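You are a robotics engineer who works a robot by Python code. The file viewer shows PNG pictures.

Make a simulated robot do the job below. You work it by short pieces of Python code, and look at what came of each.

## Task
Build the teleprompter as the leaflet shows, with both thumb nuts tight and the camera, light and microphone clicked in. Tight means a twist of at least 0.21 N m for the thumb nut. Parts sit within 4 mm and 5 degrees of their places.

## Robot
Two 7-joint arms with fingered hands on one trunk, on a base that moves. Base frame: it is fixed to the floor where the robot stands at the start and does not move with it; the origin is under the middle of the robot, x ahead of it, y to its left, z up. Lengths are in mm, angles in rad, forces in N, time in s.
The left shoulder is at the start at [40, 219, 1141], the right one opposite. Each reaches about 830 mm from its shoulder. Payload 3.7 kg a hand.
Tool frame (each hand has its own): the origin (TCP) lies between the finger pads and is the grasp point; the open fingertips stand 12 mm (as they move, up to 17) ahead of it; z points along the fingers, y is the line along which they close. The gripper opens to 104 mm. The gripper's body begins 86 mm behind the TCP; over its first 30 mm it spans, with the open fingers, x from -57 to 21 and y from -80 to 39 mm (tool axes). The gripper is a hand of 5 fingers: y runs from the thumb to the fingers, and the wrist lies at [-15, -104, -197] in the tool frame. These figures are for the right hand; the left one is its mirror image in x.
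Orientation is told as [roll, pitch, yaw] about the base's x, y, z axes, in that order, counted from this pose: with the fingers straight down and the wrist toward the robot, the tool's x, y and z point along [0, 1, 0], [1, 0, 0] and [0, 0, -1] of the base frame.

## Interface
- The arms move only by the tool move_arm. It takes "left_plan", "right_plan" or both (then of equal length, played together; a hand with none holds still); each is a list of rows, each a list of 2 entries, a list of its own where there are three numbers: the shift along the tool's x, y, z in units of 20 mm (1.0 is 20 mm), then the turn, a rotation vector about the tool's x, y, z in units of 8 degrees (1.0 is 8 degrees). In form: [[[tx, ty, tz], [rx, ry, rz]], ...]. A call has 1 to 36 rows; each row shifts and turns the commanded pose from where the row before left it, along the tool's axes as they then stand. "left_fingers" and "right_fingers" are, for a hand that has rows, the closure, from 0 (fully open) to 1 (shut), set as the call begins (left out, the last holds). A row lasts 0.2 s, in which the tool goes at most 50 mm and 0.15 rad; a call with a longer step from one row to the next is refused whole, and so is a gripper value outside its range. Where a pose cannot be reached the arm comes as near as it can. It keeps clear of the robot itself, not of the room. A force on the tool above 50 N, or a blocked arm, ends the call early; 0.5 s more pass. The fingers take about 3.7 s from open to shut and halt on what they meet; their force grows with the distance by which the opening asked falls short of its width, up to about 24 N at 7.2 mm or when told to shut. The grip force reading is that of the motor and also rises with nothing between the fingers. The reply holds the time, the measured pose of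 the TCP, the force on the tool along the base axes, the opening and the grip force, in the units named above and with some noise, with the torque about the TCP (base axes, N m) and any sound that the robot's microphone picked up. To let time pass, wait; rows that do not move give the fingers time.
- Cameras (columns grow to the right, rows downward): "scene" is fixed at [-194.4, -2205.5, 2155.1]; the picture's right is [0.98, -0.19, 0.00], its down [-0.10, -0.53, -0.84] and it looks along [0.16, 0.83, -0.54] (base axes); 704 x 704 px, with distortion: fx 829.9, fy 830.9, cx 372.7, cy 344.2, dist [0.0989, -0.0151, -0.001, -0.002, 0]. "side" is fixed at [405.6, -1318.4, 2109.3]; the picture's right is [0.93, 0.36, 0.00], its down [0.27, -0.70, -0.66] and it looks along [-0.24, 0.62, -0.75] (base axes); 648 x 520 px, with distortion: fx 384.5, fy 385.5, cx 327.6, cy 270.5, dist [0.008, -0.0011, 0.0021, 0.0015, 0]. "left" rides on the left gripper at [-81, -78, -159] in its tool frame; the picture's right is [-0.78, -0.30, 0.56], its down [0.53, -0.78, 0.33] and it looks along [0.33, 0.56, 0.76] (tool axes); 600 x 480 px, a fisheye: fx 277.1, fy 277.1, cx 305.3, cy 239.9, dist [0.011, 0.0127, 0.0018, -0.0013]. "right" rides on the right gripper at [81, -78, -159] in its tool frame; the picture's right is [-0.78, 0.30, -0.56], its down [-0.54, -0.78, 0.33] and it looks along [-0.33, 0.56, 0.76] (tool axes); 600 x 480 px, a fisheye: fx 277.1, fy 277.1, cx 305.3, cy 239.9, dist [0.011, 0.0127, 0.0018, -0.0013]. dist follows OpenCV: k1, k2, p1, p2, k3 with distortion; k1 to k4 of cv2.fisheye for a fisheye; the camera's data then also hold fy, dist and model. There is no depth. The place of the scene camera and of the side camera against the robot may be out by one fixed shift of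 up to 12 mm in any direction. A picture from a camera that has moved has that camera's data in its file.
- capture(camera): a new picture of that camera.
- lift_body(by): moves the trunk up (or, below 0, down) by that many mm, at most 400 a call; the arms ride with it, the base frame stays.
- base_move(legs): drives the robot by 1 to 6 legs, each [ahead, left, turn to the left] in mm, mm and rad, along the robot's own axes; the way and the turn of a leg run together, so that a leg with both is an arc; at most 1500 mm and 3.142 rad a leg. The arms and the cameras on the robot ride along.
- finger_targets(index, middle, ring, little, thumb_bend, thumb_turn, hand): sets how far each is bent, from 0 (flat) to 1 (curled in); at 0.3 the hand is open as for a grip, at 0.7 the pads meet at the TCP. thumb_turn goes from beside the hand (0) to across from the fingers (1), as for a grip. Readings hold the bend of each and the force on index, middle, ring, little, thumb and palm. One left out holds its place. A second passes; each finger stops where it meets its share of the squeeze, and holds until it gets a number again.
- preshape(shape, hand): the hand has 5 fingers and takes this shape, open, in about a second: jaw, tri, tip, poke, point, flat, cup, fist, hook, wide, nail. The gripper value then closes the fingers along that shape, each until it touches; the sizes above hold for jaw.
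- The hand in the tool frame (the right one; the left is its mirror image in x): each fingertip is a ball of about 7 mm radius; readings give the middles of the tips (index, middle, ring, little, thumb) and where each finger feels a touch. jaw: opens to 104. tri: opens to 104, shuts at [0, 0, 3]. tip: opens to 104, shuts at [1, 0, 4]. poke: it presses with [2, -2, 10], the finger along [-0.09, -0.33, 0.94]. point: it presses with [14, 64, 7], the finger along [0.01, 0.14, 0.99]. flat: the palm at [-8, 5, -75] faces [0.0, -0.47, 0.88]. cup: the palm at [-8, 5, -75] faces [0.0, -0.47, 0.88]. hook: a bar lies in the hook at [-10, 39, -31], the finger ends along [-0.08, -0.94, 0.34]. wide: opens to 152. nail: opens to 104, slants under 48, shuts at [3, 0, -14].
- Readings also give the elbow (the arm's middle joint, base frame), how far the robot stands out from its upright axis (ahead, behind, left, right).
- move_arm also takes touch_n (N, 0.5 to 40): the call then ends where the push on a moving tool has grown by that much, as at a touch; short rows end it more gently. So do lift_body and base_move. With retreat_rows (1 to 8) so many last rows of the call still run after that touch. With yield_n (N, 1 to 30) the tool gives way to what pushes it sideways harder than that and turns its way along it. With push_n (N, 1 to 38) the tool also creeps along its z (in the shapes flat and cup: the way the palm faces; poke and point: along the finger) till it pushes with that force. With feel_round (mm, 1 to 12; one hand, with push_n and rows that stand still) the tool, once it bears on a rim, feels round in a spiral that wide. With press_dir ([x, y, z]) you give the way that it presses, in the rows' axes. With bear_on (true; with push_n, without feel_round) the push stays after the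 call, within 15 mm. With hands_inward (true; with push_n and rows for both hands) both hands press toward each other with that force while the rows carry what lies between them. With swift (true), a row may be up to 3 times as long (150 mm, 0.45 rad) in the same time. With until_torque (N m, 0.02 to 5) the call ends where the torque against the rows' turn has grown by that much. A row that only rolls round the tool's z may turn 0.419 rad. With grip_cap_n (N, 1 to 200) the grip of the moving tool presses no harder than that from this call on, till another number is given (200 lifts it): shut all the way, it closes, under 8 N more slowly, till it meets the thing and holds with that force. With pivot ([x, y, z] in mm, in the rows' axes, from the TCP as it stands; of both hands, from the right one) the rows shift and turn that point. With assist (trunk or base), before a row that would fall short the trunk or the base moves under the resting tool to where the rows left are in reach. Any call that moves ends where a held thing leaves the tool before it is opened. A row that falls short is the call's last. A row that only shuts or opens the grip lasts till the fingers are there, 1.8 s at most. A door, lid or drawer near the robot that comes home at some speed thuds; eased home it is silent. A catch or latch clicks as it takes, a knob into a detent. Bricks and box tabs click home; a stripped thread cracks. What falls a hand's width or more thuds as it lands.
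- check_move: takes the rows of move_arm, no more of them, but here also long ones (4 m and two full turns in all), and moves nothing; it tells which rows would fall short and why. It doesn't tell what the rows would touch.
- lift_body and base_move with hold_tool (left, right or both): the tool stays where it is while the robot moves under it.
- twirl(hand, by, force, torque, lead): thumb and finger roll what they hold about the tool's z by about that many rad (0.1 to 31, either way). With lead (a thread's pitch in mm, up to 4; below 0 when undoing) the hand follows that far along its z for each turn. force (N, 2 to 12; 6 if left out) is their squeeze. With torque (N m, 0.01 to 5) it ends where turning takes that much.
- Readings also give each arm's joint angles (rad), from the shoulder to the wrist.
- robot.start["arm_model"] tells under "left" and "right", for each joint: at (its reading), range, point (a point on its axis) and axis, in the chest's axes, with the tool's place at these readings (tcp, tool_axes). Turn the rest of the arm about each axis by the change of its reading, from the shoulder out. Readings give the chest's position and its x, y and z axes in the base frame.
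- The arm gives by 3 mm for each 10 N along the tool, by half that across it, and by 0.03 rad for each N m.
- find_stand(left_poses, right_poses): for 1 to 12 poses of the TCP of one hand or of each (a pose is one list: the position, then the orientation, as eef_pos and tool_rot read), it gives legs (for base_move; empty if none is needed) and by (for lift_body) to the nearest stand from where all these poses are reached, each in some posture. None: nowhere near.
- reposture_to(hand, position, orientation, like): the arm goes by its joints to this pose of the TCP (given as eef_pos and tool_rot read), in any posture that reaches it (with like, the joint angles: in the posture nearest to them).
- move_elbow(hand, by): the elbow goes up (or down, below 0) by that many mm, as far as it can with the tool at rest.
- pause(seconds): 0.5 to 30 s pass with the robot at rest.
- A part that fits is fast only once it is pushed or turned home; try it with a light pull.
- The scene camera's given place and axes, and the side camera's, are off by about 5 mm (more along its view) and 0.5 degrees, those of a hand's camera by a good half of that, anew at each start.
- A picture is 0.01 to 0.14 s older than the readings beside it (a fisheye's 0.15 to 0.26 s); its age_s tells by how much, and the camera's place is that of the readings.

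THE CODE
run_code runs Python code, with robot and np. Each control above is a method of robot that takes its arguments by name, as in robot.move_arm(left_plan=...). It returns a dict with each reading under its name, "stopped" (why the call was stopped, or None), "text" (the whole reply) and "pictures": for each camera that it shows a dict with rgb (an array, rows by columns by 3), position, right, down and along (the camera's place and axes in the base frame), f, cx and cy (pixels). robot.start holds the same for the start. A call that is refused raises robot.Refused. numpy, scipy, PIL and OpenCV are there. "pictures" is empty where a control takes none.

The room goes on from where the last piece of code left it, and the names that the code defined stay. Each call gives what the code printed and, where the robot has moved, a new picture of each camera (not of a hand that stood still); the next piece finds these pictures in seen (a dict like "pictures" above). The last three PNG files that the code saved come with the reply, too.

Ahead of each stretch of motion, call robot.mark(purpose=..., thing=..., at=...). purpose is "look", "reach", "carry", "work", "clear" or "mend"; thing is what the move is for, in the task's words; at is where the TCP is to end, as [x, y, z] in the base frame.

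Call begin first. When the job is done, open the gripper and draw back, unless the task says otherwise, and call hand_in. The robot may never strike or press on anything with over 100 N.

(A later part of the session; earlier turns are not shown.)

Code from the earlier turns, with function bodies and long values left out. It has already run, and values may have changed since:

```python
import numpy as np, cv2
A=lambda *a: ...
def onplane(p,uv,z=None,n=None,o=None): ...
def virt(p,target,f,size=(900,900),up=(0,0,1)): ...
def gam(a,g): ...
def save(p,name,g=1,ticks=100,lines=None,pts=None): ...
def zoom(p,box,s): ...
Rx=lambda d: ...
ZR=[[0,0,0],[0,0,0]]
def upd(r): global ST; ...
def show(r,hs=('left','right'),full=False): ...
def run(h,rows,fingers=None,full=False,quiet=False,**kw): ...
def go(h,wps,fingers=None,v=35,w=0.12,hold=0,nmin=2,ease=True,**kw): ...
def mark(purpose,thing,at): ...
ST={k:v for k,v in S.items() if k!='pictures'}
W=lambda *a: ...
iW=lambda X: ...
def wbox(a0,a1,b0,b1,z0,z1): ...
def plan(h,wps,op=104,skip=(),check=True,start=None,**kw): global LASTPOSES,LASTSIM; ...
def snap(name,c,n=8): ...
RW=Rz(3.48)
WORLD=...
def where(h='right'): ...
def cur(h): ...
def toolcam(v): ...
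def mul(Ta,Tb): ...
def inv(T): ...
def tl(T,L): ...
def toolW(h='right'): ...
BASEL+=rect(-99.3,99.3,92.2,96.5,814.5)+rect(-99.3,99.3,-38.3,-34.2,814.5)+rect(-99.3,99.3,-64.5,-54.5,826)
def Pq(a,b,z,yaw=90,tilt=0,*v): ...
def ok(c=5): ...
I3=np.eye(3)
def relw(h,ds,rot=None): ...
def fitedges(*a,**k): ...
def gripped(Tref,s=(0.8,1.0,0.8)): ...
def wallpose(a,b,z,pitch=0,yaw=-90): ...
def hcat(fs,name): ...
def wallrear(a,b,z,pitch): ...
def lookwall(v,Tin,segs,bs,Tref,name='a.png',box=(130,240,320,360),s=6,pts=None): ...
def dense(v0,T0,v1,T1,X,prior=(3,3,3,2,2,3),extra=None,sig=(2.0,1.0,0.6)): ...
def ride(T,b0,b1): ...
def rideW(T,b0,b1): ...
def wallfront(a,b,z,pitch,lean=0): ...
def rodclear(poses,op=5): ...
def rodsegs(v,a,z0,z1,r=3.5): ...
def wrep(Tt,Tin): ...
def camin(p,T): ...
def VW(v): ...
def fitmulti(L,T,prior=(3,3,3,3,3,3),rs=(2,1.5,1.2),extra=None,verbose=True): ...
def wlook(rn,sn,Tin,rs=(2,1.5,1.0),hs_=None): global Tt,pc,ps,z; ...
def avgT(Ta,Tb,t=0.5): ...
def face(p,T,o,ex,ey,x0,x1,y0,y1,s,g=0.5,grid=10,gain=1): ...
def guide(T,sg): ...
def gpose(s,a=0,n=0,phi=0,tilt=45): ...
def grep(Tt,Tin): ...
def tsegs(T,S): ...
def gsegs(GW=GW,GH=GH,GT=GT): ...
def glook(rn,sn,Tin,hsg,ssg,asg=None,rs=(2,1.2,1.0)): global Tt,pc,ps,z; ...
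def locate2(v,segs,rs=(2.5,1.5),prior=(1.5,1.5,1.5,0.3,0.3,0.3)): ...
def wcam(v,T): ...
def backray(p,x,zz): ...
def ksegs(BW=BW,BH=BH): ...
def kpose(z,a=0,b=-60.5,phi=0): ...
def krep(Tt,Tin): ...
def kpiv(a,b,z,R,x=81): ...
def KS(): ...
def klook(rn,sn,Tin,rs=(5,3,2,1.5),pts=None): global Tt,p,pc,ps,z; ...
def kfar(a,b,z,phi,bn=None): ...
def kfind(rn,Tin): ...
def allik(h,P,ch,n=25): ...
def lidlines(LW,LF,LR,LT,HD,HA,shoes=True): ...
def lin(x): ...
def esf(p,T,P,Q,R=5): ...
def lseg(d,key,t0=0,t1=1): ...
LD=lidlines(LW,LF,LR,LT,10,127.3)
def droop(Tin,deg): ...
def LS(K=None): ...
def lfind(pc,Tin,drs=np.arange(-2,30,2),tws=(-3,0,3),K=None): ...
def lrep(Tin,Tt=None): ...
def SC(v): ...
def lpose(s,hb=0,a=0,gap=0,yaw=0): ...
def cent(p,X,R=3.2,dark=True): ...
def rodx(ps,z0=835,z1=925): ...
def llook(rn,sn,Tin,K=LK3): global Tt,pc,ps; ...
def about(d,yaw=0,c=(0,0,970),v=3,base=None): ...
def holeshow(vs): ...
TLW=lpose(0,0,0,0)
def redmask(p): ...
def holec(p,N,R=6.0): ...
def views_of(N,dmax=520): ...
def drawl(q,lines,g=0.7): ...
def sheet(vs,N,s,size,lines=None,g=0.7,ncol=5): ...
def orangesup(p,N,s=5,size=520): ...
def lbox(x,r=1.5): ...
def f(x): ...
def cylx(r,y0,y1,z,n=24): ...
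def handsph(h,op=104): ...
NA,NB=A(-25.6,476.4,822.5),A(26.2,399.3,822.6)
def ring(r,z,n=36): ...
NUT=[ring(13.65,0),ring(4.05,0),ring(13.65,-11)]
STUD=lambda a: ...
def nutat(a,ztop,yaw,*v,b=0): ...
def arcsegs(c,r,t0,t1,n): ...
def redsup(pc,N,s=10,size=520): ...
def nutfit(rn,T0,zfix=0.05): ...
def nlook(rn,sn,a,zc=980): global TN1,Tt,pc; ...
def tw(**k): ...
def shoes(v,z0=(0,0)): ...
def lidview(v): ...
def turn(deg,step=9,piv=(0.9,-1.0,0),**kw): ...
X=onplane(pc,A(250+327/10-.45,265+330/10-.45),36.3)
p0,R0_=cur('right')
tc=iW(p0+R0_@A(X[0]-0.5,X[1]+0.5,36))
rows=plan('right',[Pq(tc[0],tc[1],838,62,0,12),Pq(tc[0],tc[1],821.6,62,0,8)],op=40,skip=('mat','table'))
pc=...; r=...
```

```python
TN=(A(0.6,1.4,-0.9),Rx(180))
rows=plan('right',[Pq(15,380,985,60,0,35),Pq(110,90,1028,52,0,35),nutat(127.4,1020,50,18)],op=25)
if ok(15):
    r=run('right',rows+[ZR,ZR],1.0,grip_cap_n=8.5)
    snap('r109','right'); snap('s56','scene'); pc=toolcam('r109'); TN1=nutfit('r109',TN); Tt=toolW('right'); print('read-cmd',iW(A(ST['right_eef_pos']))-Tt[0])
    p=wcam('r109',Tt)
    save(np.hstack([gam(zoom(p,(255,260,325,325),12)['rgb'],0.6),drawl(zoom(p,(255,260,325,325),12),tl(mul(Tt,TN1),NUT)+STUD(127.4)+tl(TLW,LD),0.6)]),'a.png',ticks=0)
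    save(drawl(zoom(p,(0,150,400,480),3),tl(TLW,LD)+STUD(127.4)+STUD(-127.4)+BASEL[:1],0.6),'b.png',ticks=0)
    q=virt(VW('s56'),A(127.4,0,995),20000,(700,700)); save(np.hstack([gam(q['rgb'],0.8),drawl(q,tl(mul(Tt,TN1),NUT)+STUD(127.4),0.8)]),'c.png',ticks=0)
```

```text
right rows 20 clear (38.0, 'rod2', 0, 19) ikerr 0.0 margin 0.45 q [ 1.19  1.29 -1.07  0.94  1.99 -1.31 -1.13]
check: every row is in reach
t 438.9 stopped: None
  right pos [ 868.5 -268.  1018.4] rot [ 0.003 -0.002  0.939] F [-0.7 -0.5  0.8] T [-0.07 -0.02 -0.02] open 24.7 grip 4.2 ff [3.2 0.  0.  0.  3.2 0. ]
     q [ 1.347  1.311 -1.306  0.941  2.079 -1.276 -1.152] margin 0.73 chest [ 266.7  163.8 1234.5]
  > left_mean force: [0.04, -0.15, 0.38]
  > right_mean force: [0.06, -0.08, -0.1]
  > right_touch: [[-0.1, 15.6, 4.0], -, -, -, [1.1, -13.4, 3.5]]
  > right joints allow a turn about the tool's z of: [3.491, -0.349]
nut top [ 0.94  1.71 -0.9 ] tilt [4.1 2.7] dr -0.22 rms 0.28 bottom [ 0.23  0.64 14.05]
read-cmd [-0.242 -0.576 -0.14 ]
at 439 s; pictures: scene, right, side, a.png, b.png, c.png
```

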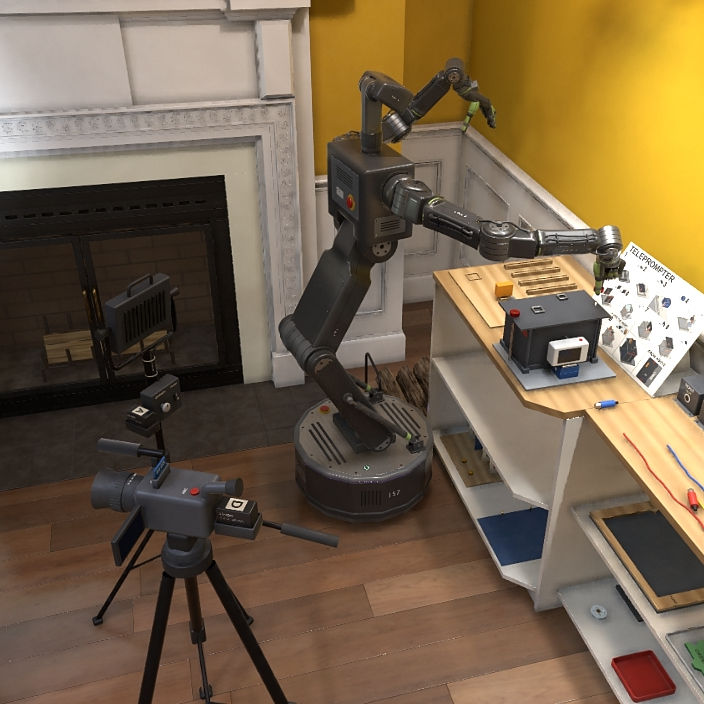

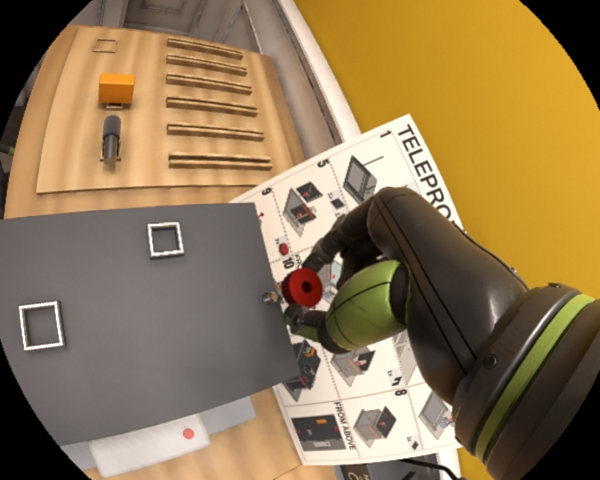

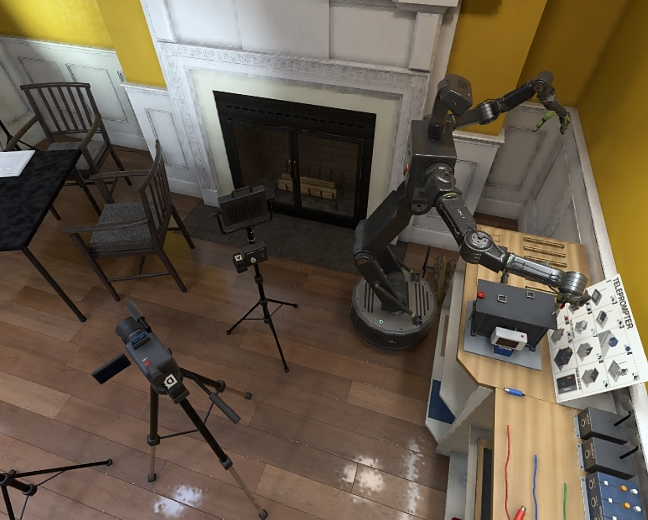

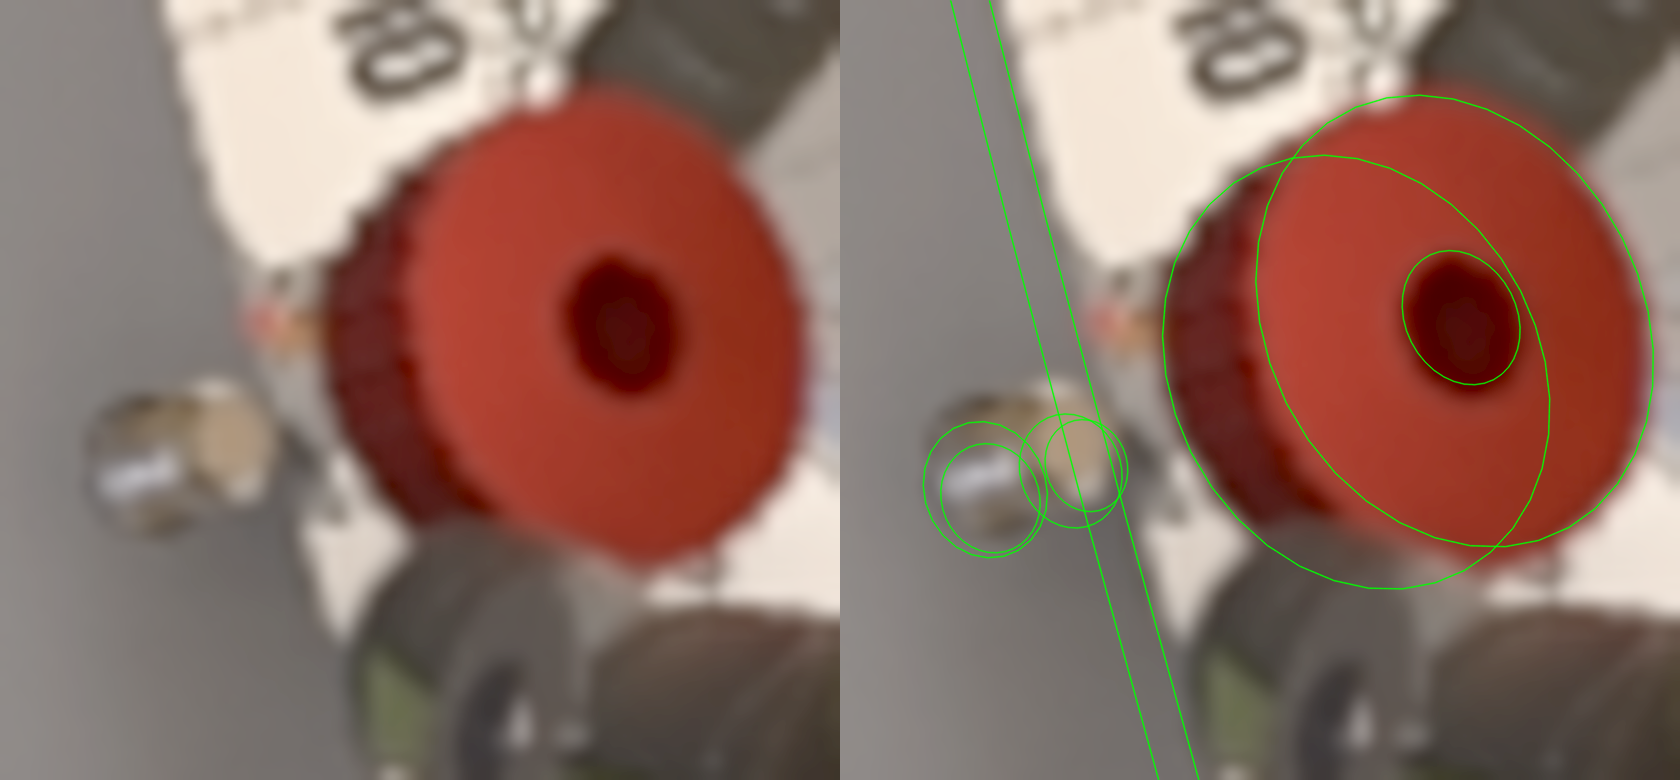

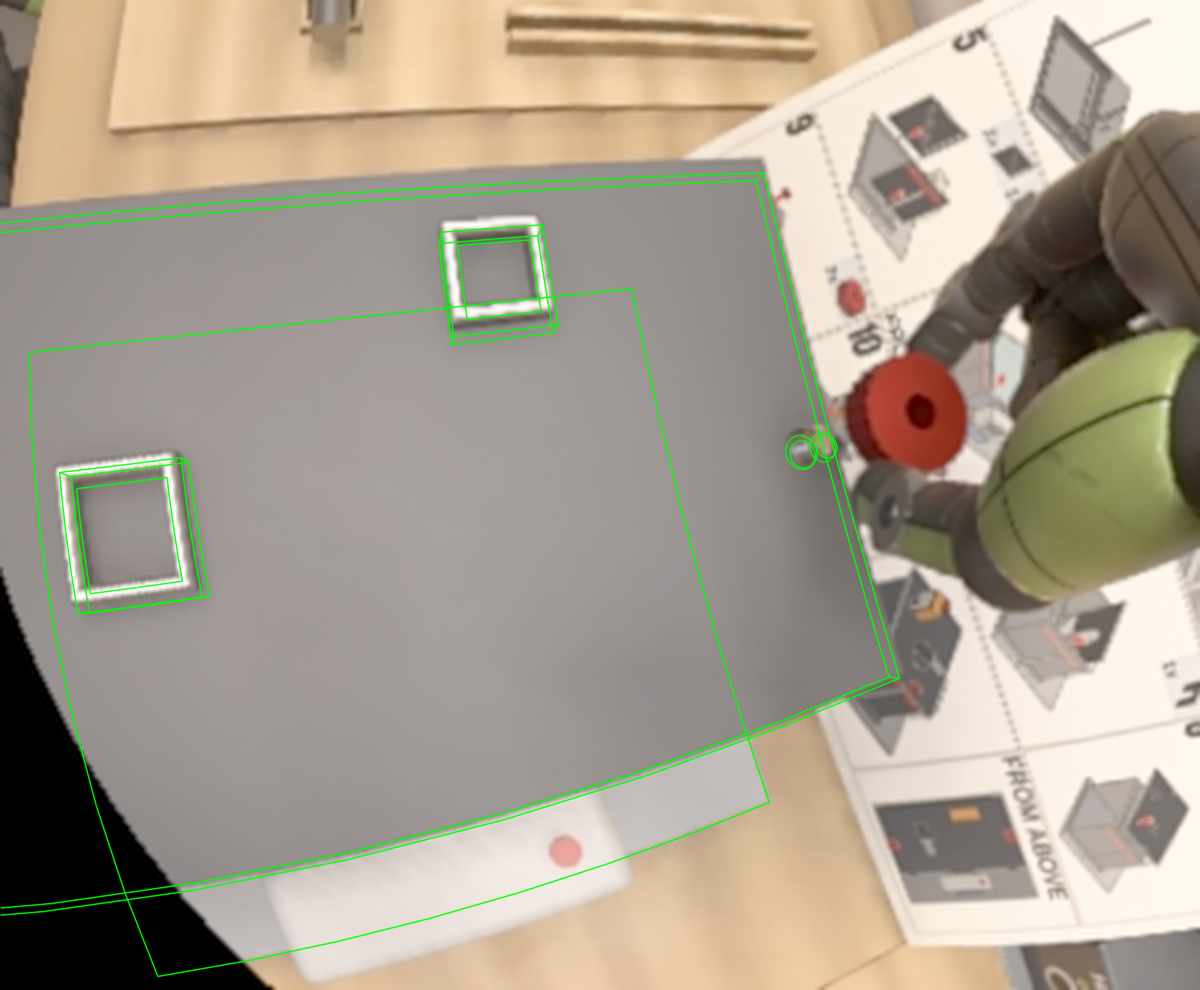

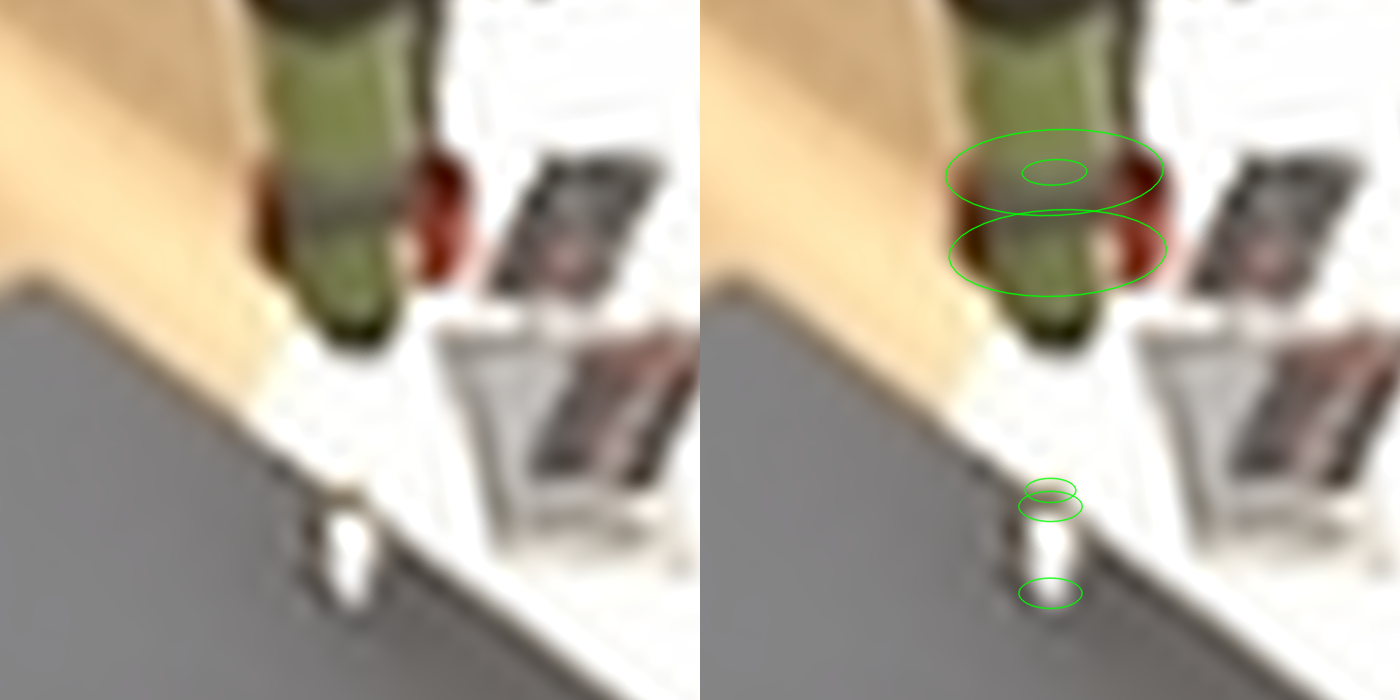

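```python
X=onplane(pc,A(255+230/12-.46,260+440/12-.46),43.0); Xn=onplane(pc,A(255+623/12-.46,260+326/12-.46),-0.9); print(X,Xn)
p0,R0_=cur('right'); d=R0_@A(X[0]-Xn[0],X[1]-Xn[1],0); print(RW.T@d); zs=iW(p0)[2]
r=go('right',[(p0+d+A(0,0,-12),R0_,7),(p0+d+A(0,0,-23),R0_,7)],quiet=True)
r=go('right',[(p0+d+A(0,0,-41),R0_,1.4)],ease=False,touch_n=2.5)
print('went down',zs-where()[0][2], 'read',ST['right_eef_pos'][2])
nlook('r110','s57',127.4)
```

```text
[ 3.161  0.814 43.   ] [ 0.643  1.261 -0.9  ]
[-2.223  1.264  0.004]
t 443.8 stopped: stopped in row 13 (right hand): the force on the tool changed by as much as was asked; the commanded pose now lies on the row's line, as far along as the tool got
  right pos [ 866.7 -267.8  981.1] rot [ 0.003 -0.002  0.939] F [1.2 0.7 0.2] T [-0.02  0.   -0.02] open 22.7 grip 5.9 ff [5.4 0.1 0.  0.1 4.1 0.1]
     q [ 1.241  1.306 -1.302  0.937  2.135 -1.196 -1.21 ] margin 0.73 chest [ 266.9  164.1 1234.5]
  > right_touch: [[-1.0, 16.5, 4.8], -, -, -, [0.0, -11.9, 2.8]]
  > right joints allow a turn about the tool's z of: [3.491, -0.349]
  > stopped in row 13 (right hand): the force on the tool changed by as much as was asked; the commanded pose now lies on the row's line, as far along as the tool got
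went down 38.540214889034246 read 981.1
nut top [-0.2   2.07 -0.9 ] tilt [1.5 0.3] dr -0.01 rms 0.38 bottom [-0.28  1.68 14.1 ]
at 444 s; pictures: scene, right, side, a.png
```

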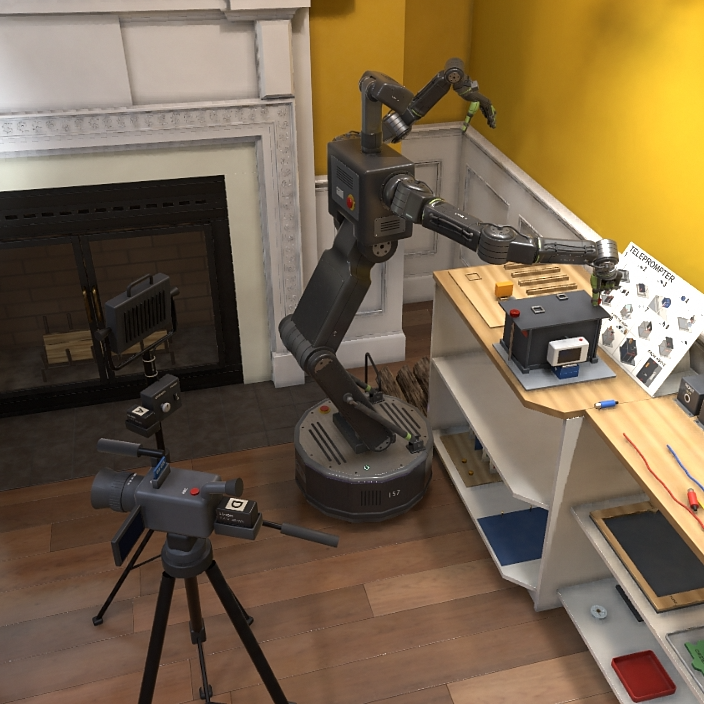

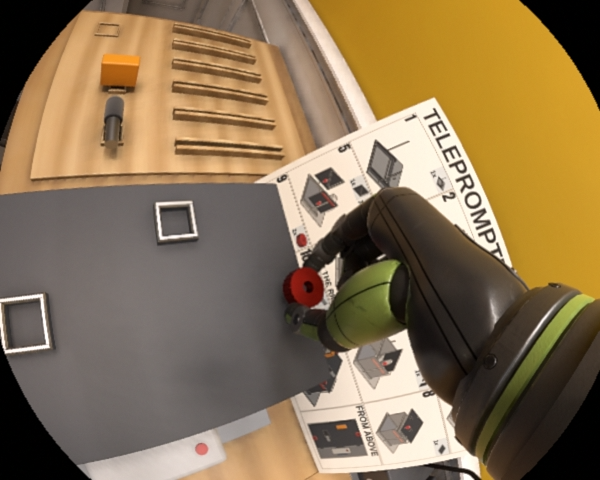

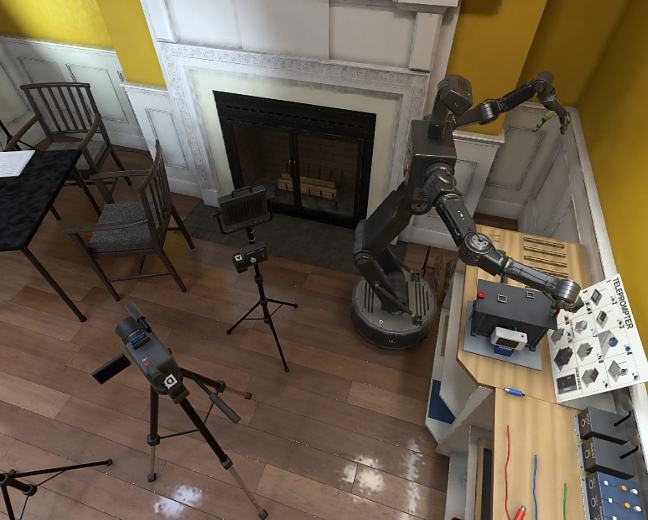

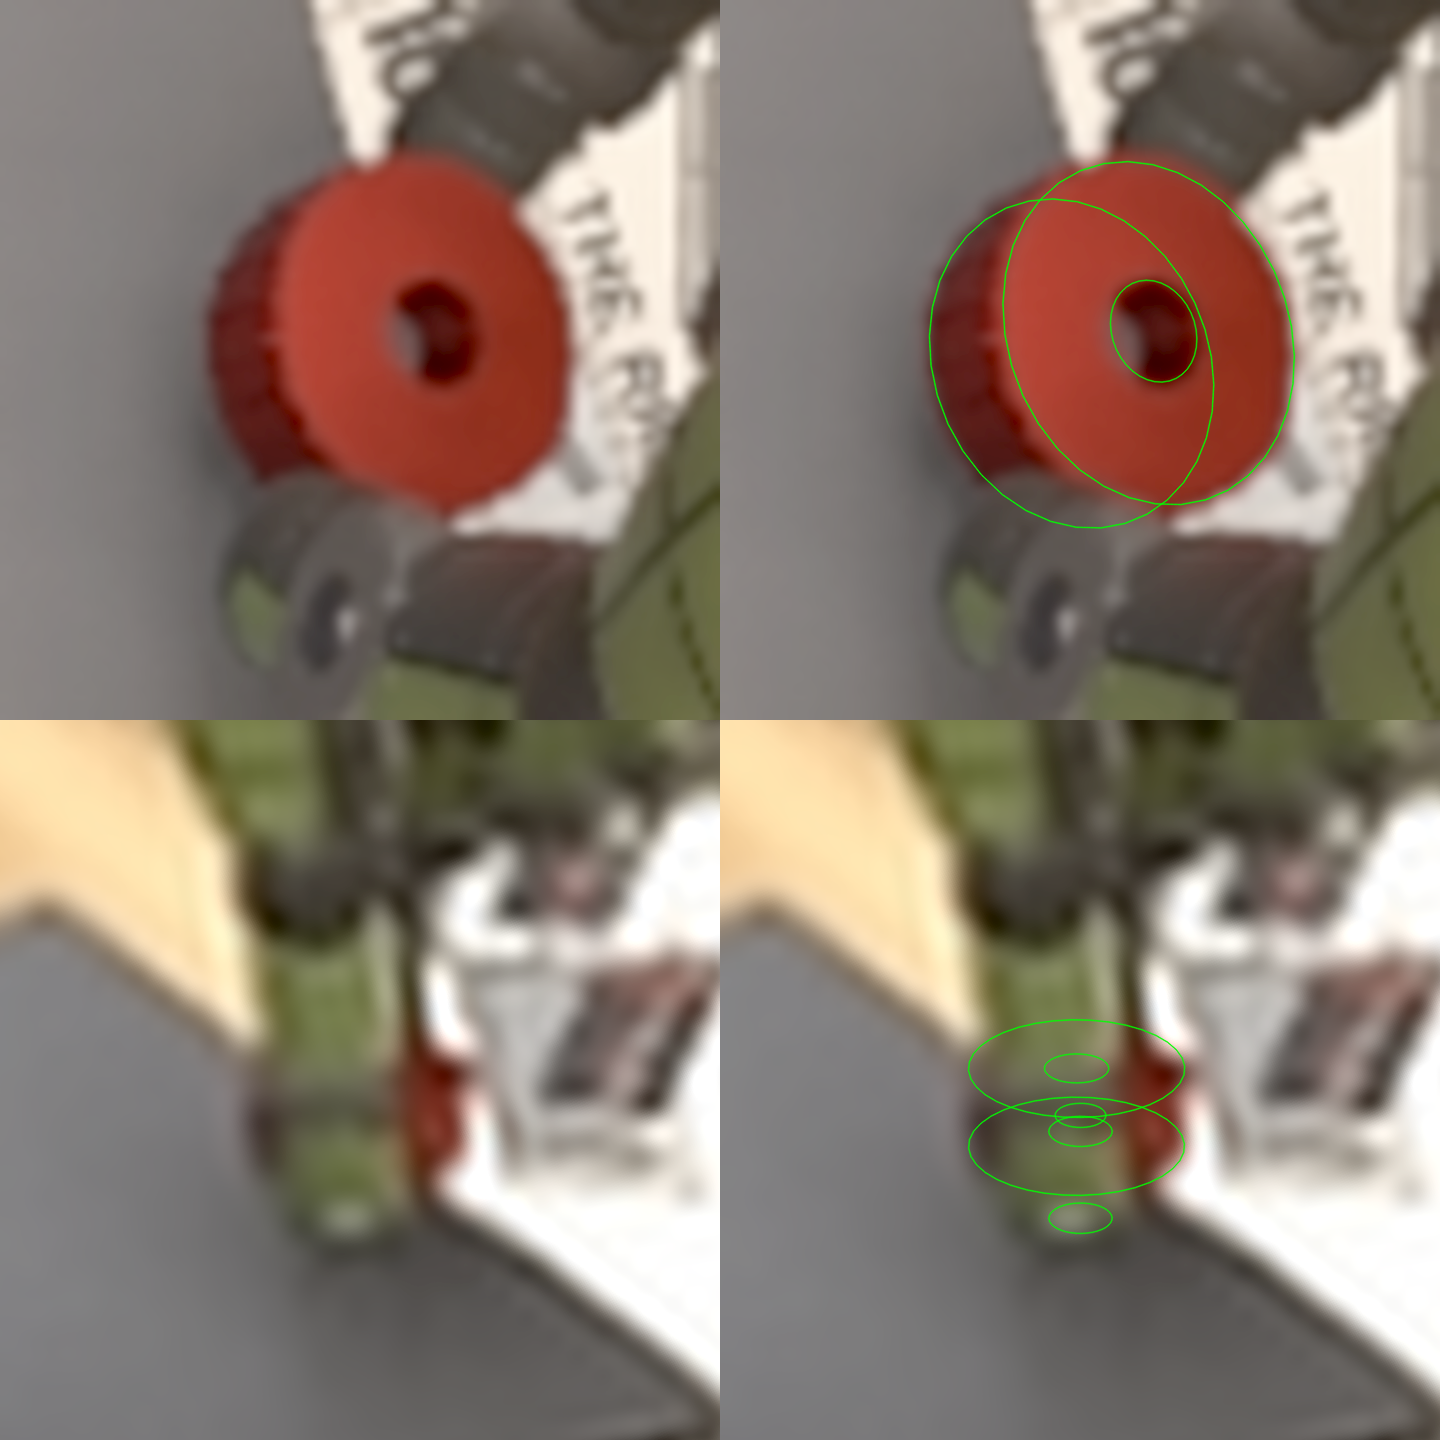

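```python
mark('work','thumb nut',W(127.4,0,976))
r=tw(by=18,force=7,torque=0.11,lead=1.6)
nlook('r111','s58',127.4); print(shoes('s58'),where())
save(np.vstack([lidview('s55'),lidview('s58')]),'b.png',ticks=0)
```

```text
t: 493.4
right_eef_pos: [866.6, -267.6, 975.8]
right_tool_rot: [0.003, -0.002, 0.939]
right_contact_force: [-0.6, -0.4, -0.1]
right_ft_torque: [0.01, 0.02, 0.03]
right_opening: 25.9
right_grip_force: 0.1
right_finger forces: [0.1, 0.0, 0.1, 0.0, 0.0, 0.0]
right_fingertips: [[9.1, 22.2, 3.6], [-9.3, -2.6, -49.2], [-24.7, -6.0, -56.7], [-36.7, -7.2, -63.0], [-9.0, -20.1, 3.8]]
right_joint angles: [1.23, 1.302, -1.302, 0.932, 2.14, -1.189, -1.216]
fingers rolled: 18.012
strokes: 25
stopped: None
nut top [-0.29  2.24 -0.9 ] tilt [ 4.1 -4.5] dr 0.25 rms 0.43 bottom [ 0.88  1.18 14.02]
[(np.float64(-0.2), np.float64(0.7), 0.95), (np.float64(-0.2), np.float64(0.2), 0.94)] (array([126.4,  -0. , 975.4]), array([ 0.08, -0.1 , 50.31]))
at 493 s; pictures: scene, right, side, a.png, b.png
```

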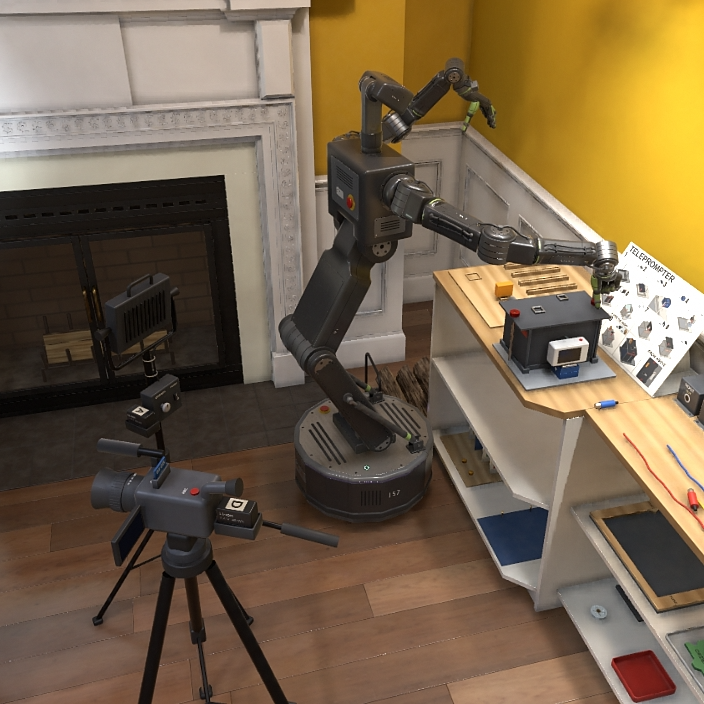

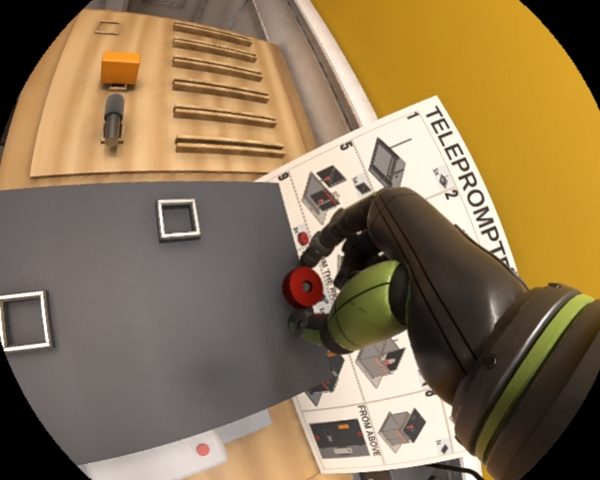

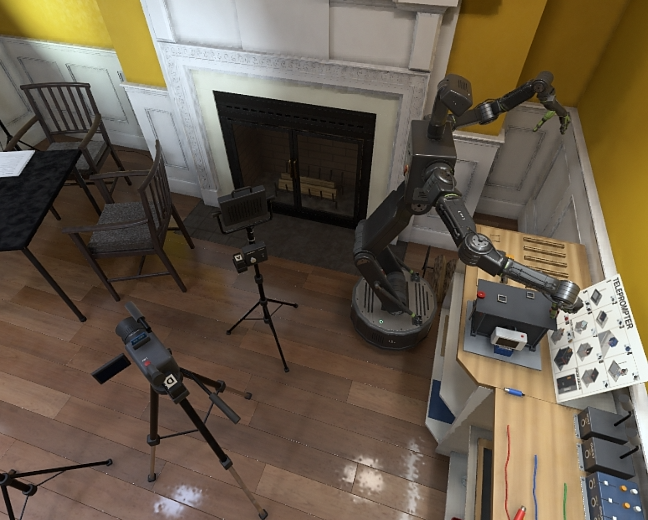

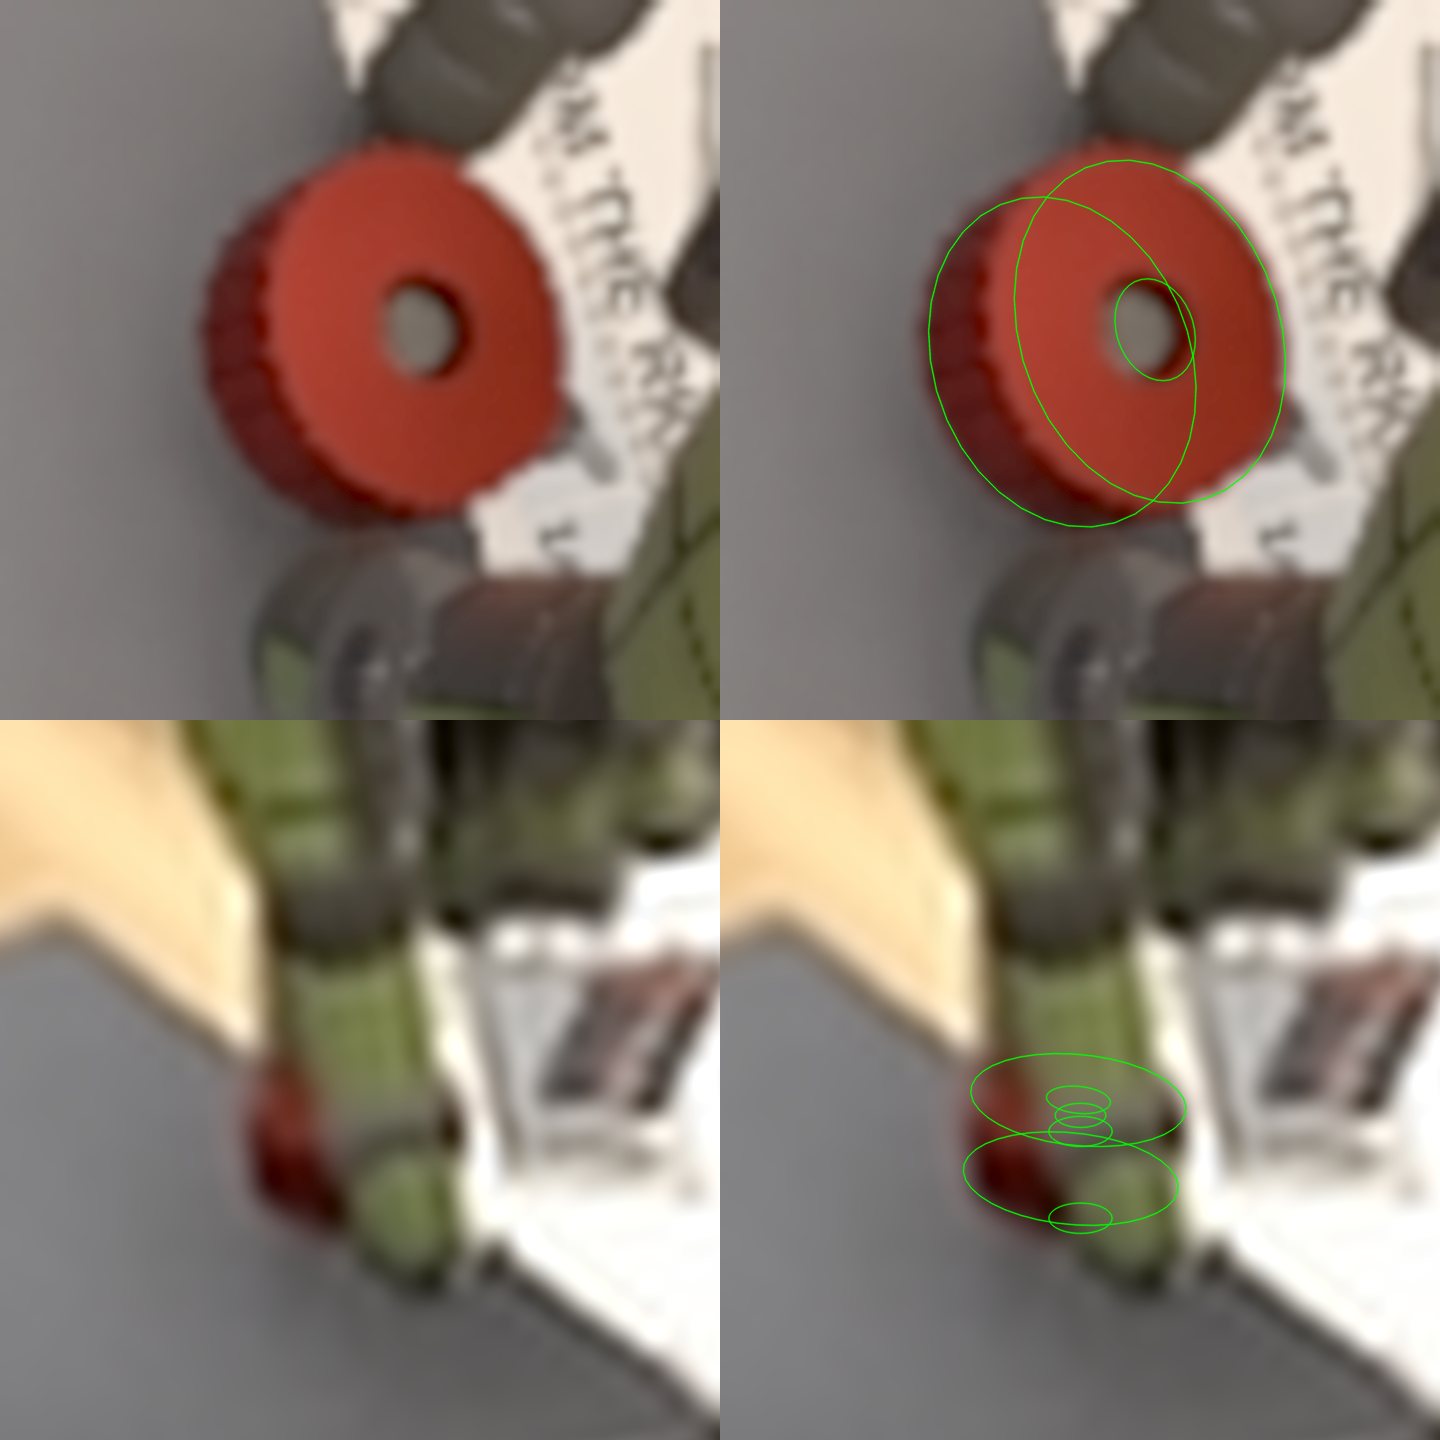

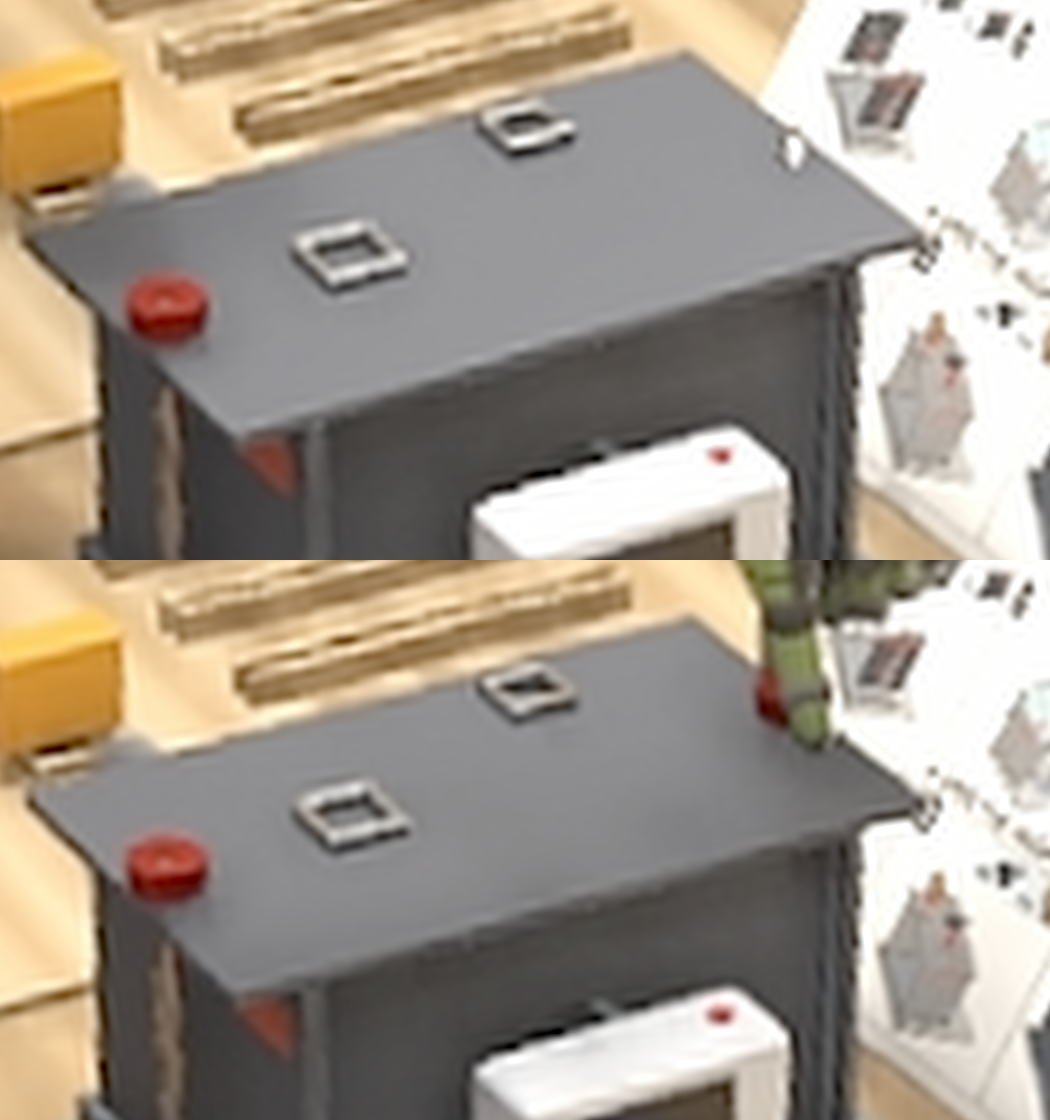

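```python
def ftavg(n=12):
    R_=[robot.capture(camera='side') for _ in range(n)]
    return np.mean([x['right_contact_force'] for x in R_],0).round(2),np.mean([x['right_ft_torque'] for x in R_],0).round(3),np.std([x['right_ft_torque'][2] for x in R_]).round(3),R_[-1]['t']
print('free',ftavg())
X=onplane(pc,A(260+424/9-.45,250+330/9-.45),-0.7); print(X)
r=run('right',[[[0,0.03,0.005],[0,0,0]]]*3+[ZR]*3,1.0,grip_cap_n=200); print(r['right_fingertips']); print('gripped',ftavg())
r=turn(95,step=4,piv=(0.6,0.0,0),until_torque=0.27); print(where()); print('after',ftavg())
```

```text
Traceback (most recent call last):
  File "code204", line 4, in <module>
    print('free',ftavg())
                 ~~~~~^^
  File "code204", line 3, in ftavg
    return np.mean([x['right_contact_force'] for x in R_],0).round(2),np.mean([x['right_ft_torque'] for x in R_],0).round(3),np.std([x['right_ft_torque'][2] for x in R_]).round(3),R_[-1]['t']
                    ~^^^^^^^^^^^^^^^^^^^^^^^
KeyError: 'right_contact_force'
at 493 s; pictures: none, as the robot has not moved
```

```python
def ftavg(n=4):
    R_=[upd(robot.pause(seconds=0.5)) for _ in range(n)]
    return np.mean([x['right_mean force'] for x in R_],0).round(2),np.mean([x['right_ft_torque'] for x in R_],0).round(3),[x['right_ft_torque'][2] for x in R_]
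X=onplane(pc,A(260+424/9-.45,250+330/9-.45),-0.7); print(X)
r=run('right',[[[0,0.03,0.005],[0,0,0]]]*3+[ZR]*3,1.0,grip_cap_n=200); print(r['right_fingertips'])
if r['right_grip_force']>10 and r['right_opening']>12:
    r=turn(95,step=4,piv=(0.6,0.0,0),until_torque=0.27); print(where(),r['right_fingertips'])
    if r['stopped']: print('held',ftavg(3))
nlook('r112','s59',127.4); print(shoes('s59'))
```

```text
[ 0.51   1.777 -0.7  ]
t 495.6 stopped: None
  right pos [ 866.  -266.9  975.8] rot [0.003 0.003 0.941] F [-2.6 -2.5  0.3] T [-0.02  0.08  0.09] open 19.7 grip 23.6 ff [21.8  0.   0.   0.  25.6  0. ]
     q [ 1.232  1.299 -1.302  0.932  2.135 -1.19  -1.213] margin 0.73 chest [ 265.7  162.8 1235.6]
  > left_mean force: [-0.25, -0.13, -0.06]
  > right_mean force: [-2.98, -2.31, 0.12]
  > right_touch: [[-1.3, 14.6, 3.4], -, -, -, [1.8, -11.7, 3.5]]
  > right joints allow a turn about the tool's z of: [3.316, -0.349]
[[-0.4, 19.0, 2.3], [-7.5, -1.7, -58.7], [-25.1, -5.0, -65.0], [-37.6, -6.0, -70.5], [-0.8, -15.5, 3.4]]
t 501.3 stopped: stopped in row 20 (right hand): the held thing left the tool; the commanded pose is now the measured one
  right pos [ 874.9 -254.4  977.3] rot [ 0.024 -0.012 -0.409] F [7.  4.8 0.5] T [ 0.04 -0.01  0.03] open 10.2 grip 3.2 ff [1.8 0.1 0.1 0.  5.9 0. ]
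     q [ 1.197  1.438 -1.34   1.592  0.981 -1.     1.018] margin 0.92 chest [ 266.1  165.9 1235.1]
  > right_touch: [[-3.0, 6.7, 3.0], -, -, -, [0.2, 2.5, 1.5]]
  > right joints allow a turn about the tool's z of: [2.094, -1.745]
  > stopped in row 20 (right hand): the held thing left the tool; the commanded pose is now the measured one
(array([133.8,   9.9, 977.3]), array([  1.37,  -0.58, -26.96])) [[0.7, 11.0, 3.3], [-8.5, -1.3, -62.1], [-25.2, -2.5, -67.1], [-37.0, -4.4, -71.2], [7.2, 4.2, -3.4]]
held (array([5.52, 2.4 , 1.09]), array([-0.027, -0.007,  0.027]), [0.05, 0.02, 0.01])
nut top [ -8.48 -13.43  -0.9 ] tilt [-29.7   0. ] dr -5.3 rms 2.04 bottom [-8.49 -6.   12.13]
[(np.float64(-0.2), np.float64(0.5), 0.96), (np.float64(0.2), np.float64(0.2), 0.96)]
at 503 s; pictures: scene, right, side, a.png
```

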